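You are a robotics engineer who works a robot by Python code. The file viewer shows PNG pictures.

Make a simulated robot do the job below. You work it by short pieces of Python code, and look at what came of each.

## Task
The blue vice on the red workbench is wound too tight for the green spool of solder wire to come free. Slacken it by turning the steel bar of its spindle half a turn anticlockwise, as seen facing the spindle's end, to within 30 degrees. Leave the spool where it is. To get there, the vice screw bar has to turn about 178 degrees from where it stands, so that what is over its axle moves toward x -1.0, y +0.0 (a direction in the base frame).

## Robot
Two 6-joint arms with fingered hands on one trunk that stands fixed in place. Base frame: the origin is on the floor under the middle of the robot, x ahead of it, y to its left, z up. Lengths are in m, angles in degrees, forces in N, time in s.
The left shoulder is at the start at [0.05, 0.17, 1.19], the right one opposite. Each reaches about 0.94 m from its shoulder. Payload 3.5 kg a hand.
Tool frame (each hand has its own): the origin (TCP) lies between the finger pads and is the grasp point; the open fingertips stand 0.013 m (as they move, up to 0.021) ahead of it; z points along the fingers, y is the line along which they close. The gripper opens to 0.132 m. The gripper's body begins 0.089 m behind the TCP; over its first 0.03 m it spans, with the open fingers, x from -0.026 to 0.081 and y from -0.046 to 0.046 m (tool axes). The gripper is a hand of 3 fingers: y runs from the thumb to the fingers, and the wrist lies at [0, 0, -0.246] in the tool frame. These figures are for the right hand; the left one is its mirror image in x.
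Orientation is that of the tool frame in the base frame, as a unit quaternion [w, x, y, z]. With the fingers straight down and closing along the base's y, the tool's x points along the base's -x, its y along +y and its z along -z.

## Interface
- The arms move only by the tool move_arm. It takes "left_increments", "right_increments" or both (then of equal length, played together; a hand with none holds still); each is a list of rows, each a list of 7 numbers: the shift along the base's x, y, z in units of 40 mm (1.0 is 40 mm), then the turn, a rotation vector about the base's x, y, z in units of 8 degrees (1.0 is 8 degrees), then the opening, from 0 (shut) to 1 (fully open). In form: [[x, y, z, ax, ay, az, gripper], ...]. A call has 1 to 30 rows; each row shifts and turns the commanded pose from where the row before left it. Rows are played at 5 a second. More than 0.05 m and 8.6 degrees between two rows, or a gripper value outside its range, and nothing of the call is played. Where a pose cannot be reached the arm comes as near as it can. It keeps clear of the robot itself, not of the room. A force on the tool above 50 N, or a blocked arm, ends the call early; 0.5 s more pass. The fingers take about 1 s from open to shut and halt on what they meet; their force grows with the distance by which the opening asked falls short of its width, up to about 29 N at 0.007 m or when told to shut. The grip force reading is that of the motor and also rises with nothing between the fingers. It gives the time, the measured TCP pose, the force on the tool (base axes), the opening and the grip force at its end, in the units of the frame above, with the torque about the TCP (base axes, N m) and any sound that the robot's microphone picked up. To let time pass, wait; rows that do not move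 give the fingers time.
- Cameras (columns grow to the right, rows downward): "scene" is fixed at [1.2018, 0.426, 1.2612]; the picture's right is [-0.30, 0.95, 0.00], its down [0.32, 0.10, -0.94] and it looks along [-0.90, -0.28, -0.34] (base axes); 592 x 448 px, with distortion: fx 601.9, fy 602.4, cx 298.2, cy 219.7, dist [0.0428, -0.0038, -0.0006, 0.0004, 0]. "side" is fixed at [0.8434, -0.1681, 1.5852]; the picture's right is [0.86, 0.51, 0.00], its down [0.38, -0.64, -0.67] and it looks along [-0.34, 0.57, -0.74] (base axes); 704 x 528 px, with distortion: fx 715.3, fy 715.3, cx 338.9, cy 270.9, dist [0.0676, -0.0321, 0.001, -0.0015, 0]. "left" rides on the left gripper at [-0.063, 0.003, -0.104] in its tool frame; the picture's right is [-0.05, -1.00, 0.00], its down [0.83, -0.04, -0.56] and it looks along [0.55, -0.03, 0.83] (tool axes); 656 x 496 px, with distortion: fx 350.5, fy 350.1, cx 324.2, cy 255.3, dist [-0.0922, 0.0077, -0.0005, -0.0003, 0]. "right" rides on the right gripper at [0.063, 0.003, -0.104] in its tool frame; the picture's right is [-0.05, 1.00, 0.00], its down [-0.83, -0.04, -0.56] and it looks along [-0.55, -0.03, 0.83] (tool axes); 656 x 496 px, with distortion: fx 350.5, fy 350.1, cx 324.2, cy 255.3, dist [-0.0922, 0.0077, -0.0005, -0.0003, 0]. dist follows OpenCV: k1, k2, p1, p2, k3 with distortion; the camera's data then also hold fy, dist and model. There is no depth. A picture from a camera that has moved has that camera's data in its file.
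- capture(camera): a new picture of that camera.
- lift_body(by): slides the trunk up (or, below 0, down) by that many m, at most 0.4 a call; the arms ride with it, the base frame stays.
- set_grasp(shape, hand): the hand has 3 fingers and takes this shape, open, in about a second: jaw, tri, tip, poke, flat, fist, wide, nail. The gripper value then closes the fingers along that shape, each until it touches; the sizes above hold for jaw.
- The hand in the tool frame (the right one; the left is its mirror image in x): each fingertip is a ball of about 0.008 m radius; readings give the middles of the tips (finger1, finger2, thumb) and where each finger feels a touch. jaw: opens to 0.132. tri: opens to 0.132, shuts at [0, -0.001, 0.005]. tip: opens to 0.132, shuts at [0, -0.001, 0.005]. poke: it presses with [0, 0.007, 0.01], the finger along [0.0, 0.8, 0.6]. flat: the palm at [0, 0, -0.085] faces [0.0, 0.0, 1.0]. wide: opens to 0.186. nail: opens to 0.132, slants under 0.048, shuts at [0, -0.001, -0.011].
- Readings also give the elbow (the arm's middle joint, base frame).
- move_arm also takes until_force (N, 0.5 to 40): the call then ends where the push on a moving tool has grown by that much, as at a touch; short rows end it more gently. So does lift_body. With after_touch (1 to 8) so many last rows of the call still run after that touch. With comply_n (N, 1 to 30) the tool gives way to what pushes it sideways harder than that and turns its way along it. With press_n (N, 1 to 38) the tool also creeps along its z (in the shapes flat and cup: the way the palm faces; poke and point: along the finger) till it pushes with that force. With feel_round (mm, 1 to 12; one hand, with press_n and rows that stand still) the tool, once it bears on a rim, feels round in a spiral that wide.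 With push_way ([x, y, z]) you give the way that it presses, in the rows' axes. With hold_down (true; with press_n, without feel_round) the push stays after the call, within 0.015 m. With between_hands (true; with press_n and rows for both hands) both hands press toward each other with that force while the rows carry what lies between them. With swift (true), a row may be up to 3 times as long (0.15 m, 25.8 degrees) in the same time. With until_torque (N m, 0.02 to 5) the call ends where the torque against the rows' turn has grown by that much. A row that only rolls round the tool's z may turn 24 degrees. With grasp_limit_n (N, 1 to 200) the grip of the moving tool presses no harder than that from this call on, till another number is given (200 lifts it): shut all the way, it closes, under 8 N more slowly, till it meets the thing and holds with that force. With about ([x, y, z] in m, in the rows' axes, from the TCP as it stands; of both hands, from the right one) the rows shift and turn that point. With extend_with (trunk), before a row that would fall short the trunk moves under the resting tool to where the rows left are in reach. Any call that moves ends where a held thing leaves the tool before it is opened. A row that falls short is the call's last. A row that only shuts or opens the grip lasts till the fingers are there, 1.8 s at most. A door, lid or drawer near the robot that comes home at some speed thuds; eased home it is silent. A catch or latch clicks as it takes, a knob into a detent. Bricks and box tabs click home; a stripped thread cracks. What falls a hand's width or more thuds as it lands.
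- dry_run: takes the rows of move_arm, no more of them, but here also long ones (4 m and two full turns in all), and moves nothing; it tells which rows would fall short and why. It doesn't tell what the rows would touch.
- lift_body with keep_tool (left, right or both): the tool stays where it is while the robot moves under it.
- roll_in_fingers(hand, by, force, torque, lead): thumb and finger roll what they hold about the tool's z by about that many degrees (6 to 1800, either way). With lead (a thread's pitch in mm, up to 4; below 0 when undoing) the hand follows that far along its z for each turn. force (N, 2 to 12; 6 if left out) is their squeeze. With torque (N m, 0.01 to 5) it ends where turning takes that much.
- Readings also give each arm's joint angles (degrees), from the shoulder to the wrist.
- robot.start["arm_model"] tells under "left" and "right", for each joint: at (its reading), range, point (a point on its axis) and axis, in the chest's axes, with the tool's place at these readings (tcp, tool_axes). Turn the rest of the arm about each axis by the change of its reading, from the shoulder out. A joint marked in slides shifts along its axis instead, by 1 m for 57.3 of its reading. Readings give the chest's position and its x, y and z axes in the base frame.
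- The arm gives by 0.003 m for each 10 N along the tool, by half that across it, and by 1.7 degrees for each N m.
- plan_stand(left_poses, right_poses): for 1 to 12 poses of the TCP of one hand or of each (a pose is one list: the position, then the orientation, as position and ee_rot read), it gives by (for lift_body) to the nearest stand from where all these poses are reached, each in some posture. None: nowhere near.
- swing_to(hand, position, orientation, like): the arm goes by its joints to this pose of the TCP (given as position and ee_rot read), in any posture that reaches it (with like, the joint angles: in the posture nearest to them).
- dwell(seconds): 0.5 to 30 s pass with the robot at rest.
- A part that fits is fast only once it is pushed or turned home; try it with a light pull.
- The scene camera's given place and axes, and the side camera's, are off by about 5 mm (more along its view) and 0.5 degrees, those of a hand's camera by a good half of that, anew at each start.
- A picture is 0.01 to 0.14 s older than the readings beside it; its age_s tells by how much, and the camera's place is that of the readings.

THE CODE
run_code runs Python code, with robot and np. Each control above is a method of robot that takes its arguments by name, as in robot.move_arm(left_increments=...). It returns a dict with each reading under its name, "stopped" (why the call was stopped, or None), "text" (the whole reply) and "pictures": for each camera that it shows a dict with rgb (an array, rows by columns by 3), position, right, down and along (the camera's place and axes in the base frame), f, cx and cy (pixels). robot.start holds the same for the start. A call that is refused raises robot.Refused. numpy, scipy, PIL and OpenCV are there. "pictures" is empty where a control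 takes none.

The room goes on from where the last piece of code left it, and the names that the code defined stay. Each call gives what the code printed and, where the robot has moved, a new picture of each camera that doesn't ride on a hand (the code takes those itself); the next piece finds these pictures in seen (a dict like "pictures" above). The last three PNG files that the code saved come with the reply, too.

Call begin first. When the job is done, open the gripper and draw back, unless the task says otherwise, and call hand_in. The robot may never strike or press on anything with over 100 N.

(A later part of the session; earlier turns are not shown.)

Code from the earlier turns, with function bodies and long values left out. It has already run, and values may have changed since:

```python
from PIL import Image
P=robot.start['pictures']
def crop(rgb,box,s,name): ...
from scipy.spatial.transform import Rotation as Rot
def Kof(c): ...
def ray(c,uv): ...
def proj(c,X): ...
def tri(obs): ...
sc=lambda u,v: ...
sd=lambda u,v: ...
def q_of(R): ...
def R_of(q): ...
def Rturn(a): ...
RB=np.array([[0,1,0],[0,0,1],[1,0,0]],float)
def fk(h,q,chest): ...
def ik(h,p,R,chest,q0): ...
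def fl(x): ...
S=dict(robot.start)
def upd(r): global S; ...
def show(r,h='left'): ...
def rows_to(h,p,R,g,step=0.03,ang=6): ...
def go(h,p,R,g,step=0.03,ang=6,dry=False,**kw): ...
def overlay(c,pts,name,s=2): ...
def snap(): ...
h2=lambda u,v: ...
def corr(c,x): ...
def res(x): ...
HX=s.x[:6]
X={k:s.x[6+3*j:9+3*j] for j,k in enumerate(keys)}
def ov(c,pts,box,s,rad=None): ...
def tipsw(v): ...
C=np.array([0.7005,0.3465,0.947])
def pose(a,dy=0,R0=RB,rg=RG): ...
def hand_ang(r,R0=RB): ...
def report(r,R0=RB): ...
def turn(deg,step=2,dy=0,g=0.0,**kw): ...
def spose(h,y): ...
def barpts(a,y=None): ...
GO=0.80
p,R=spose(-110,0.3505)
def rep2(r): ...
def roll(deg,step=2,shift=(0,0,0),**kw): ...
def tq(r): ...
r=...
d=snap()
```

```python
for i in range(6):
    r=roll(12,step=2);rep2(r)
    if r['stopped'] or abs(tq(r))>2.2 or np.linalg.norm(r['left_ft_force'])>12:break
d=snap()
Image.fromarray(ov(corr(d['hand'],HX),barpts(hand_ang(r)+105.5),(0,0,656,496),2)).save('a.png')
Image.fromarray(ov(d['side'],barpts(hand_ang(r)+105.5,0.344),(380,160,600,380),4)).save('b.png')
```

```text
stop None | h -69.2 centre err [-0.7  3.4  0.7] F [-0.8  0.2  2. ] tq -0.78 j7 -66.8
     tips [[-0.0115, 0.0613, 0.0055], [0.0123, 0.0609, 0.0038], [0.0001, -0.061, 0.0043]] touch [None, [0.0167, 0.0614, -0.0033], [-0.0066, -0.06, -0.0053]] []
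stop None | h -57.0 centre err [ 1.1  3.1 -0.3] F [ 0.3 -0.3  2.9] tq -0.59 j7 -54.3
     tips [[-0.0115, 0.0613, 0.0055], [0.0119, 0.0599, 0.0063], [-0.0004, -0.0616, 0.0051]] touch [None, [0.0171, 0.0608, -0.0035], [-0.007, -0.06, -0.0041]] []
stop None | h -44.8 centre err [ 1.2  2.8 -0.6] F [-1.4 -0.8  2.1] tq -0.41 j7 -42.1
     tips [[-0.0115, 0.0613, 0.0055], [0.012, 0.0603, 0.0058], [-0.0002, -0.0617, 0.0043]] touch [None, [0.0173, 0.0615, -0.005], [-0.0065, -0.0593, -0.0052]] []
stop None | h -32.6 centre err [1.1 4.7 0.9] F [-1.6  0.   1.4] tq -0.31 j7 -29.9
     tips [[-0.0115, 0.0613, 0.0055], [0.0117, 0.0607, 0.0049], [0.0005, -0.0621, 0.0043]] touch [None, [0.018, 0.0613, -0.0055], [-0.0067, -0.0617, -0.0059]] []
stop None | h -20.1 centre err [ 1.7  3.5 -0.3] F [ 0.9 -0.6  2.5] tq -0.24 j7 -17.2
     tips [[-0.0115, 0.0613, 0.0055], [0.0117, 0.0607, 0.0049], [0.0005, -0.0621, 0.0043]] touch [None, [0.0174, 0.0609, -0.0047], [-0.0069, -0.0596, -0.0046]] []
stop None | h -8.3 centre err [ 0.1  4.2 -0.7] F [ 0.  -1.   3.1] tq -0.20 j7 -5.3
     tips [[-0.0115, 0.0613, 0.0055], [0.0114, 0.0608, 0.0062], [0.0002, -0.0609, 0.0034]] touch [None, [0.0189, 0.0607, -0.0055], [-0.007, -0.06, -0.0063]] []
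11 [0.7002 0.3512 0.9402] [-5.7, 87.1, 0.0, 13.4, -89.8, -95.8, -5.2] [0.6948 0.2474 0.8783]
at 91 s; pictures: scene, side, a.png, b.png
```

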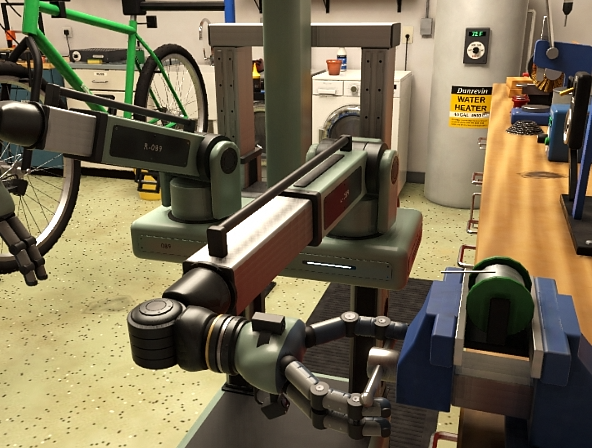

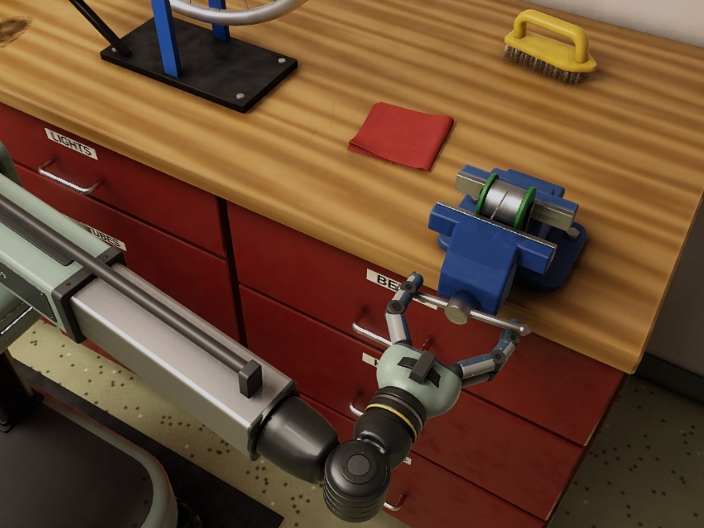

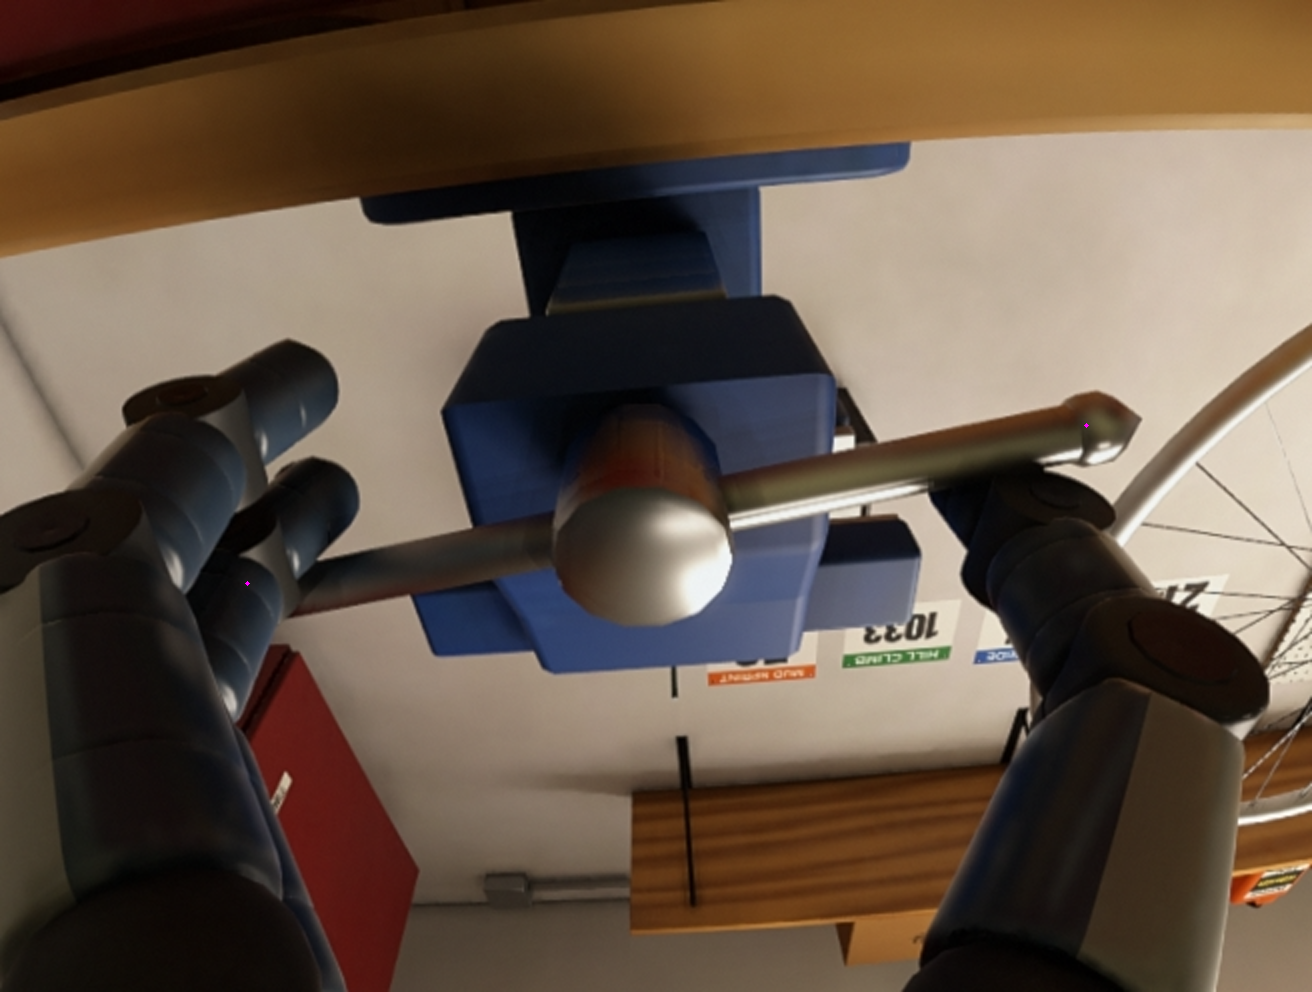

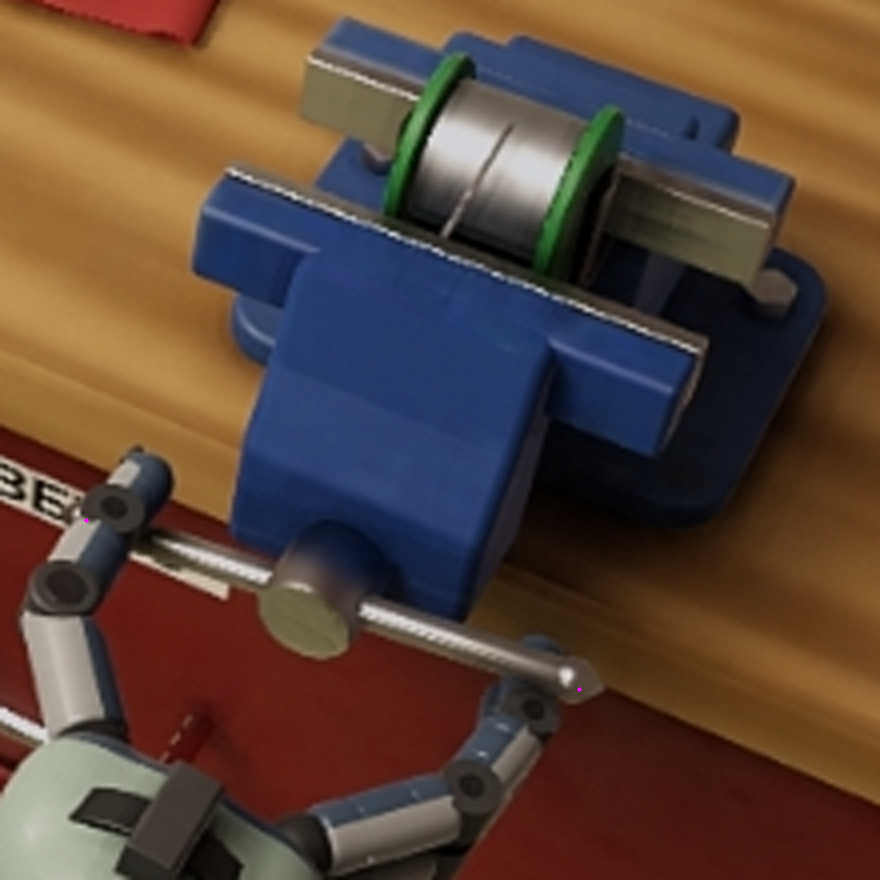

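```python
HT=73.5
while hand_ang(r)<HT-0.8:
    r=roll(min(14,HT-hand_ang(r)),step=2,shift=(0,-0.0004,0));rep2(r)
    if r['stopped'] or abs(tq(r))>1.5 or np.linalg.norm(r['left_ft_force'])>12:break
d=snap()
Image.fromarray(ov(corr(d['hand'],HX),barpts(180,0.344),(0,0,656,496),2)).save('a.png')
Image.fromarray(ov(d['side'],barpts(180,0.342),(380,160,600,380),4)).save('b.png')
```

```text
stop None | h 5.7 centre err [1.7 3.8 0.3] F [-2.5 -0.1  2.3] tq -0.17 j7 8.7
     tips [[-0.0115, 0.0613, 0.0055], [0.0115, 0.0609, 0.0049], [0.0006, -0.0616, 0.0038]] touch [None, [0.0187, 0.0612, -0.0055], [-0.007, -0.0613, -0.0059]] []
stop None | h 20.0 centre err [-0.4  2.7 -0.3] F [-1.6  0.4  1.9] tq -0.08 j7 22.8
     tips [[-0.0115, 0.0613, 0.0055], [0.0115, 0.0609, 0.0049], [0.0003, -0.0611, 0.0035]] touch [None, None, [-0.0068, -0.0605, -0.0057]] []
stop None | h 33.6 centre err [0.3 1.6 0. ] F [-1.2  0.6 -0.3] tq -0.11 j7 36.5
     tips [[-0.0115, 0.0613, 0.0055], [0.0115, 0.0609, 0.0049], [0.0002, -0.0624, 0.0029]] touch [None, None, [-0.0065, -0.0593, -0.0056]] []
stop None | h 47.7 centre err [0.8 1.2 1.4] F [-2.6  0.5  0.2] tq -0.12 j7 50.4
     tips [[-0.0115, 0.0613, 0.0055], [0.0115, 0.0609, 0.0049], [0.0002, -0.0624, 0.0029]] touch [None, None, [-0.0067, -0.0607, -0.0043]] []
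stop None | h 61.6 centre err [ 0.2  1.6 -0.6] F [-1.5 -0.1  1. ] tq -0.12 j7 64.3
     tips [[-0.0115, 0.0613, 0.0055], [0.0115, 0.0609, 0.0049], [0.0002, -0.0624, 0.0029]] touch [None, None, [-0.0067, -0.0596, -0.0045]] []
stop None | h 74.0 centre err [ 2.   0.5 -0.9] F [-1.  -1.1  1.1] tq -0.12 j7 76.5
     tips [[-0.0115, 0.0613, 0.0055], [0.0115, 0.0609, 0.0049], [-0.0003, -0.0614, 0.005]] touch [None, None, [-0.0071, -0.0596, -0.0027]] []
12 [0.7084 0.3472 0.9451] [-6.0, 87.4, 0.0, 13.8, -90.0, -95.8, 76.6] [0.7692 0.241  0.9313]
at 103 s; pictures: scene, side, a.png, b.png
```

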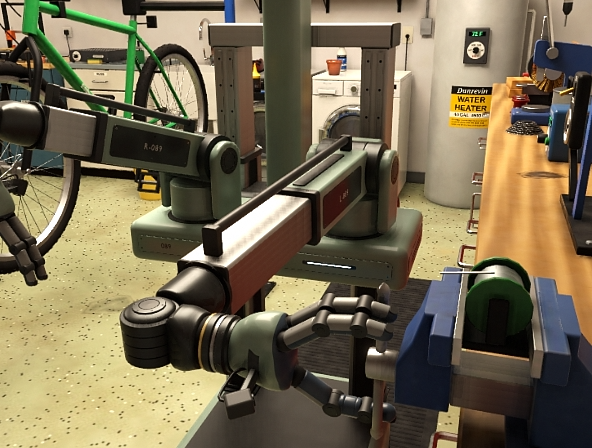

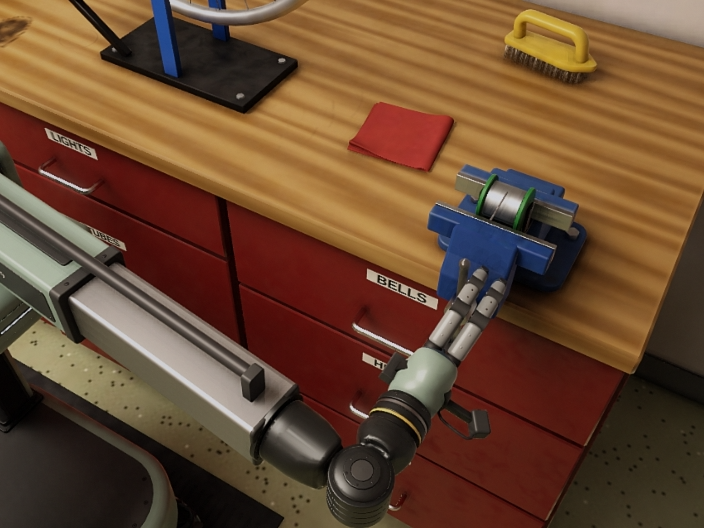

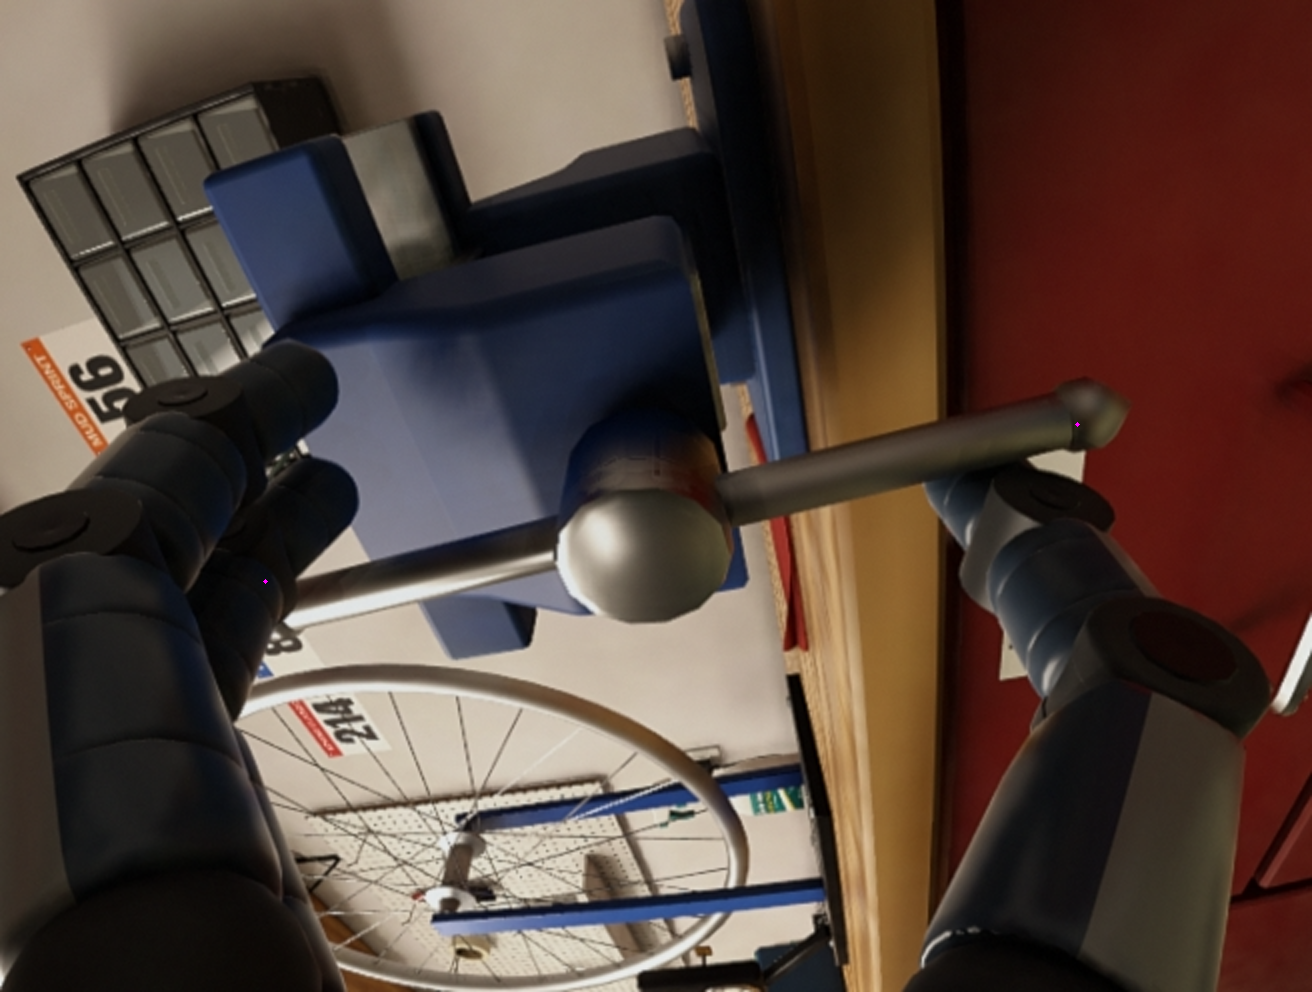

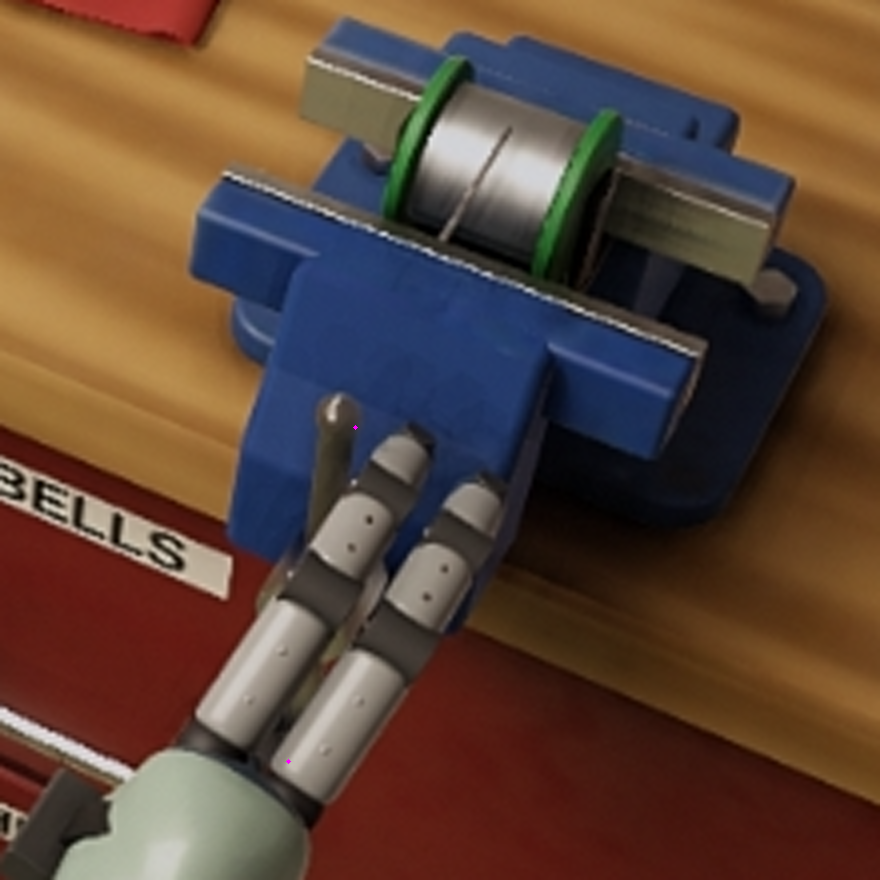

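```python
r=roll(-6,step=2);rep2(r)
r=upd(robot.move_arm(left_increments=[[0,-0.008/0.04,0,0,0,0,GO]]*9,until_force=5));rep2(r)
if not r['stopped']:
    r=go('left',[0.715,0.272,0.94],Rturn(90)@RB,1,ang=8);d1=snap()
    r=go('left',[0.69,0.268,0.91],RB,1,ang=8);d2=snap()
    Image.fromarray(ov(corr(d1['hand'],HX),[],(0,0,656,496),2)).save('a.png')
    Image.fromarray(ov(corr(d2['hand'],HX),[],(0,0,656,496),2)).save('b.png')
    Image.fromarray(np.hstack([ov(P['side'],[],(410,150,600,370),4),ov(d2['side'],[],(410,150,600,370),4)])).save('c.png')
```

```text
stop None | h 68.2 centre err [ 1.   1.3 -0.4] F [ 0.  -1.1  0.3] tq -0.02 j7 70.7
     tips [[-0.0115, 0.0613, 0.0055], [0.0115, 0.0609, 0.0049], [0.0, -0.0619, 0.0036]] touch None []
stop None | h 68.2 centre err [  0.8 -70.7  -1.9] F [-0.3  0.5 -0.1] tq 0.01 j7 70.7
     tips [[-0.0115, 0.0613, 0.0055], [0.0115, 0.0609, 0.0049], [0.0, -0.0619, 0.0036]] touch None []
13 [0.715  0.2722 0.9419] [-12.3, 87.2, 0.0, 15.0, -89.5, -102.5, 92.7] [0.7789 0.1668 0.9439]
14 [0.6891 0.2667 0.9086] [-13.2, 84.5, 0.0, 13.7, -88.5, -102.9, 5.6] [0.6927 0.1616 0.8468]
at 112 s; pictures: scene, side, a.png, b.png, c.png
```

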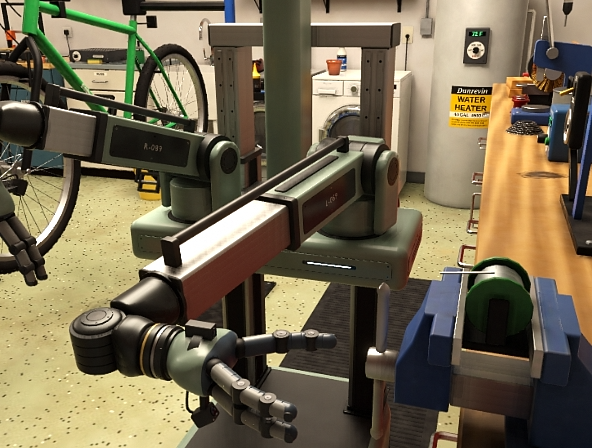

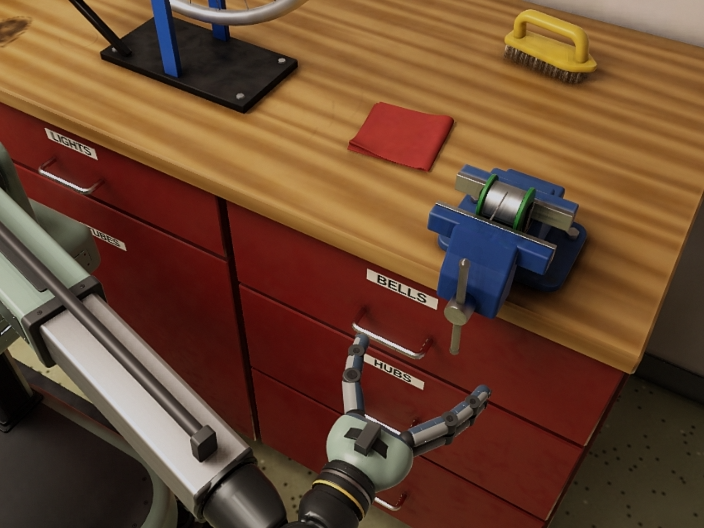

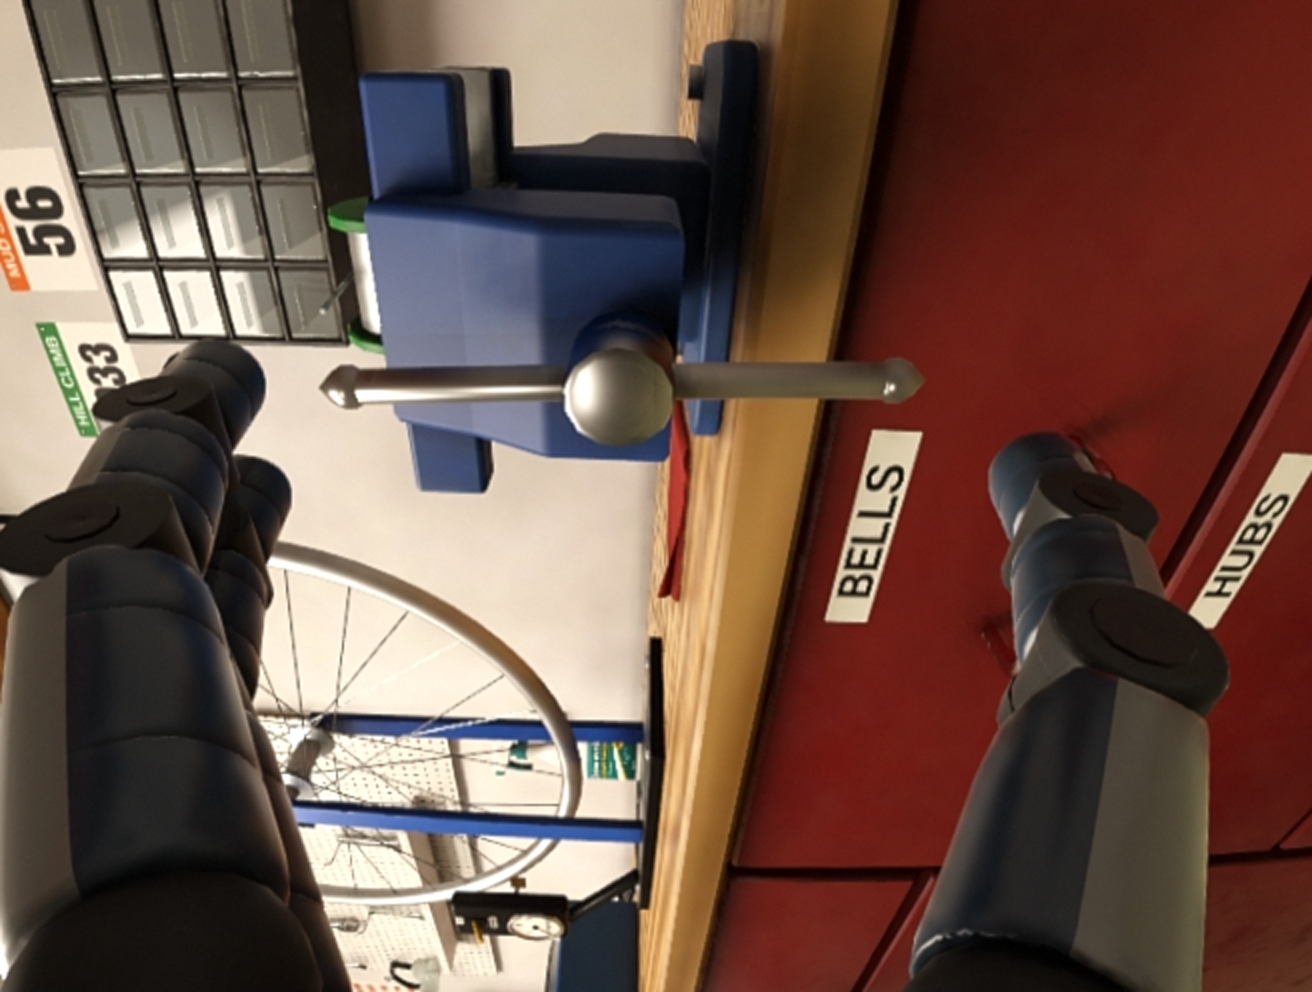

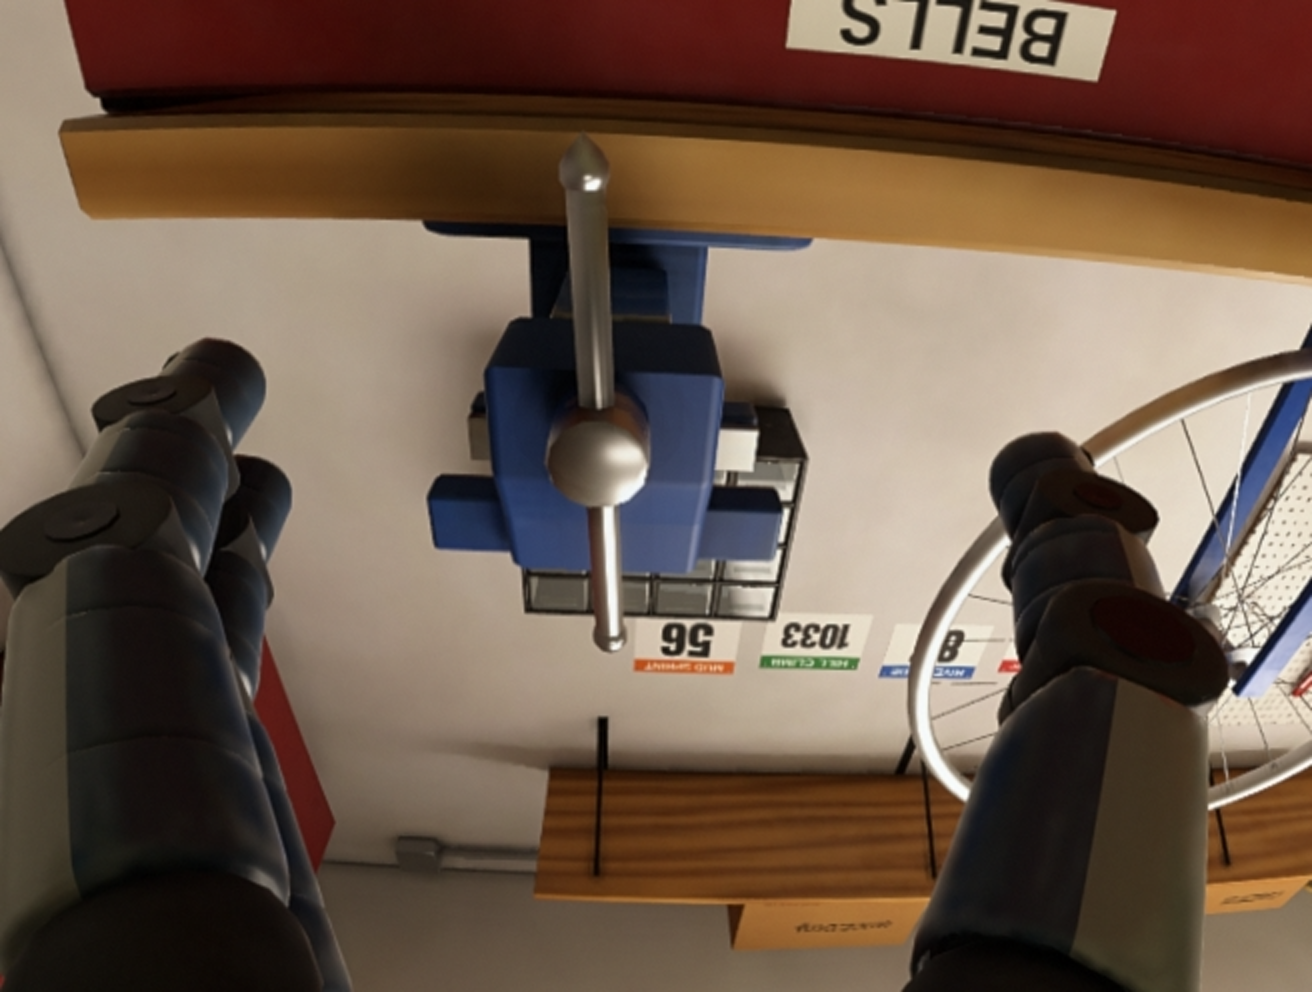

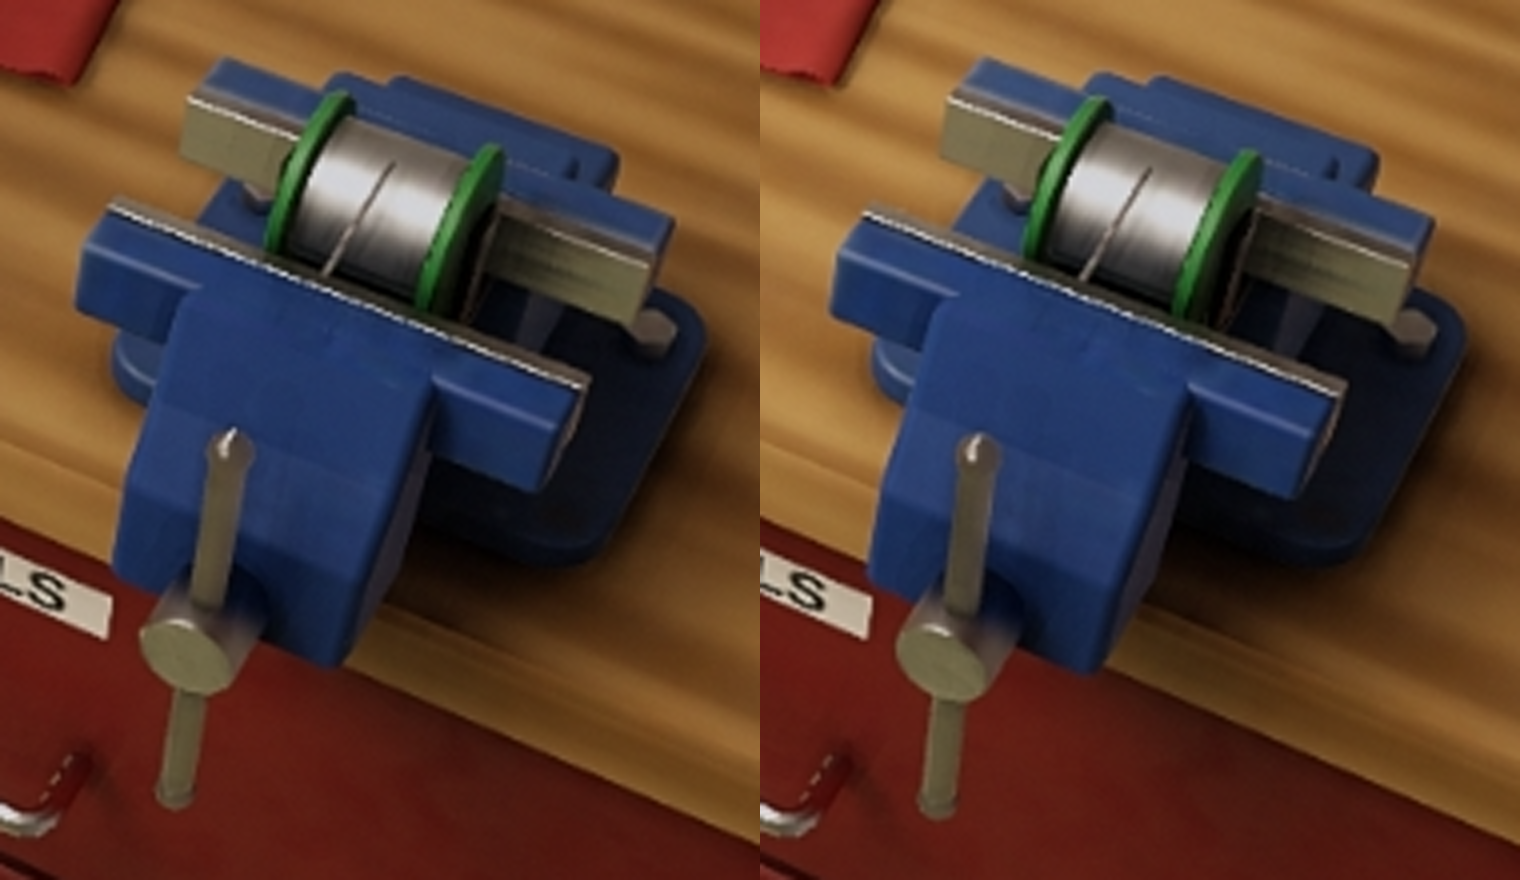

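```python
c1=corr(d1['hand'],HX);c2=corr(d2['hand'],HX)
T,e1=tri([(c1,h2(345,387)),(c2,h2(609,637))]);B,e2=tri([(c1,h2(898,381)),(c2,h2(584,167))])
a=np.degrees(np.arctan2(-(T-B)[0],(T-B)[2]));print(T,B,e1,e2,'turned',180+a-1.7)
go('left',[0.56,0.17,0.93],Rot.from_rotvec([0,0,np.radians(-25)]).as_matrix()@RB,1,dry=True)
r=go('left',[0.68,0.23,0.92],Rot.from_rotvec([0,0,np.radians(-15)]).as_matrix()@RB,1,step=0.02,ang=5);show(r)
r=go('left',[0.62,0.15,0.93],Rot.from_rotvec([0,0,np.radians(-35)]).as_matrix()@RB,1,step=0.02,ang=5);show(r)
r=upd(robot.dwell(seconds=3))
f=robot.capture(camera='side')['pictures']['side']
Image.fromarray(np.hstack([ov(d2['side'],[],(410,150,600,370),4),ov(f,[],(410,150,600,370),4)])).save('c.png')
```

```text
[0.6964 0.34   1.02  ] [0.705  0.3399 0.8711] [np.float64(8.82679980856279e-05), np.float64(8.826799808534715e-05)] [np.float64(2.1114427294506877e-05), np.float64(2.1114427294392375e-05)] turned 181.61848850745307
every row is in reach
left fingertips at the last pose, as now bent (base frame): [[0.63, 0.143, 0.918], [0.63, 0.143, 0.942], [0.494, 0.205, 0.93]]
t 113.4 stopped None
   position [0.6809, 0.23, 0.9196]
   ee_rot [-0.431, 0.559, 0.431, 0.562]
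   ft_force [-0.6, 0.2, -0.4]
   moment [0.0, 0.01, 0.05]
   grip_width 0.1307
   gripper_force 0.0
   joint angles [-17.4, 84.8, 0.0, 10.1, -90.0, -92.6, 5.4]
t 115.1 stopped None
   position [0.6188, 0.1491, 0.9296]
   ee_rot [-0.328, 0.624, 0.328, 0.629]
   ft_force [-0.4, -0.7, -0.4]
   moment [0.01, 0.0, -0.02]
   grip_width 0.1307
   gripper_force 0.0
   joint angles [-27.5, 84.8, 0.0, 3.7, -90.9, -82.7, 5.4]
at 118 s; pictures: scene, side, c.png
```

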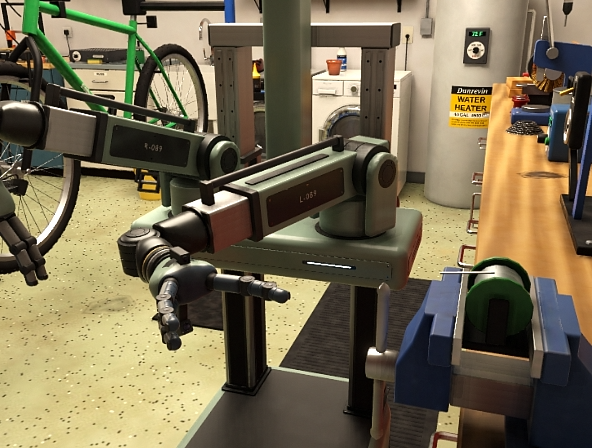

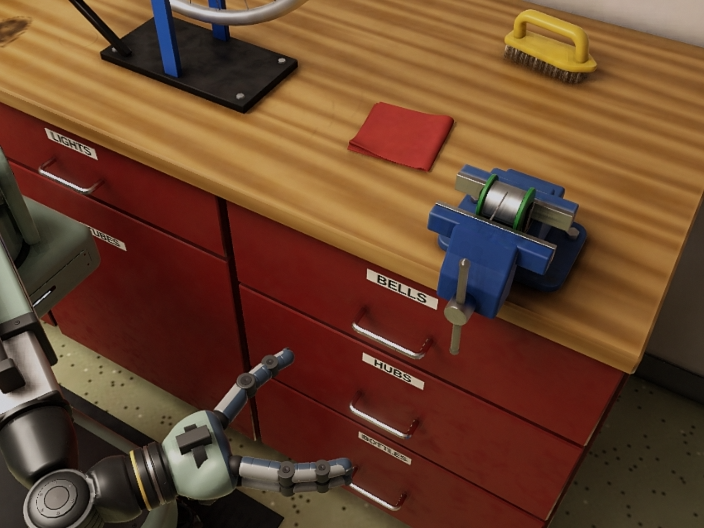

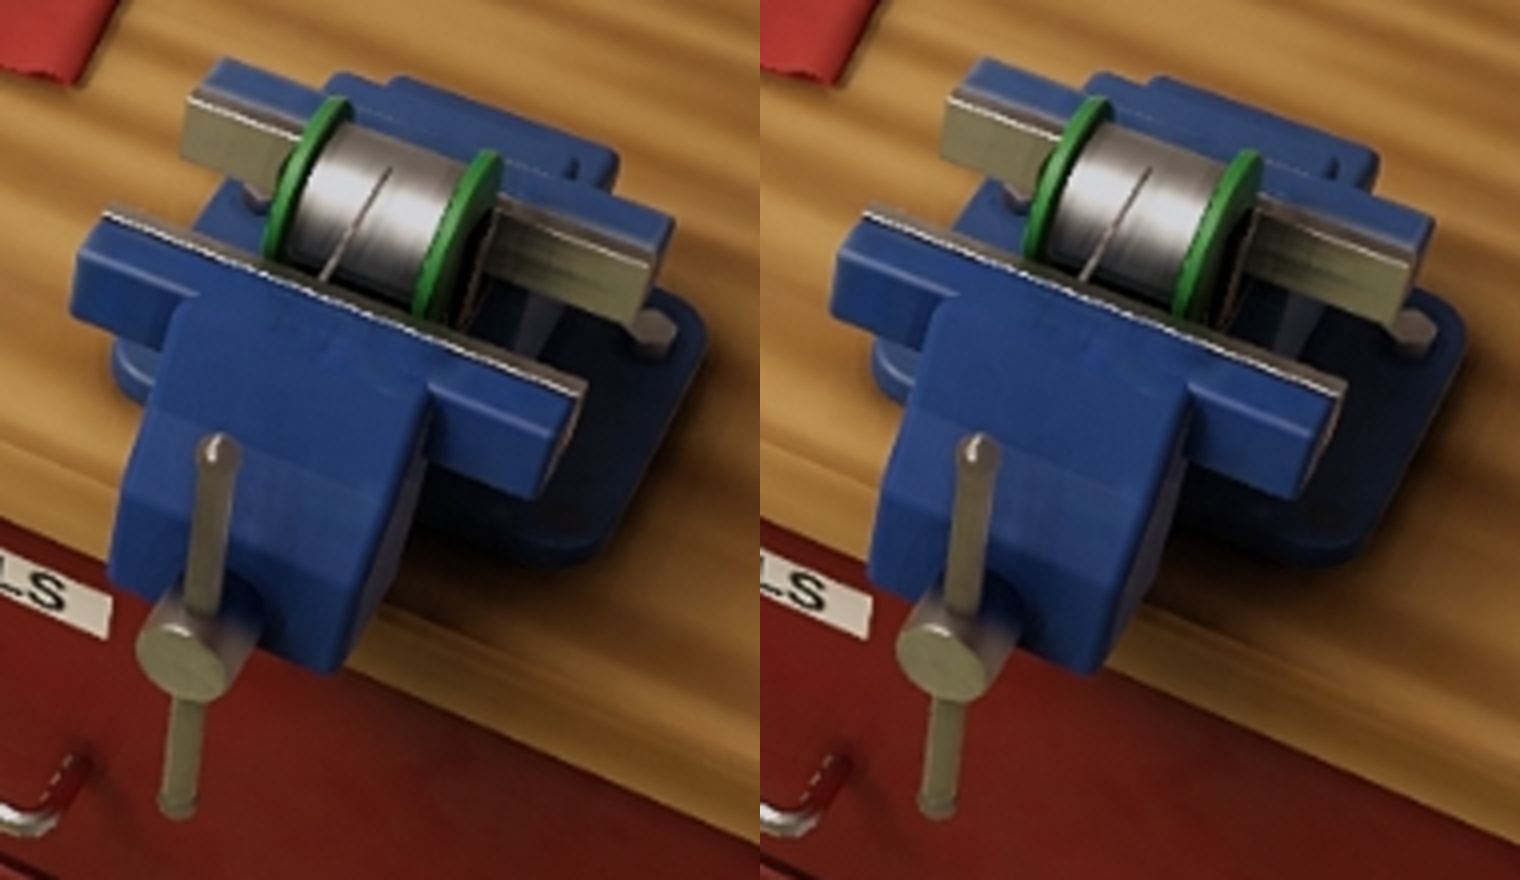

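Request:
hand_in()

```text
Handed in.
```

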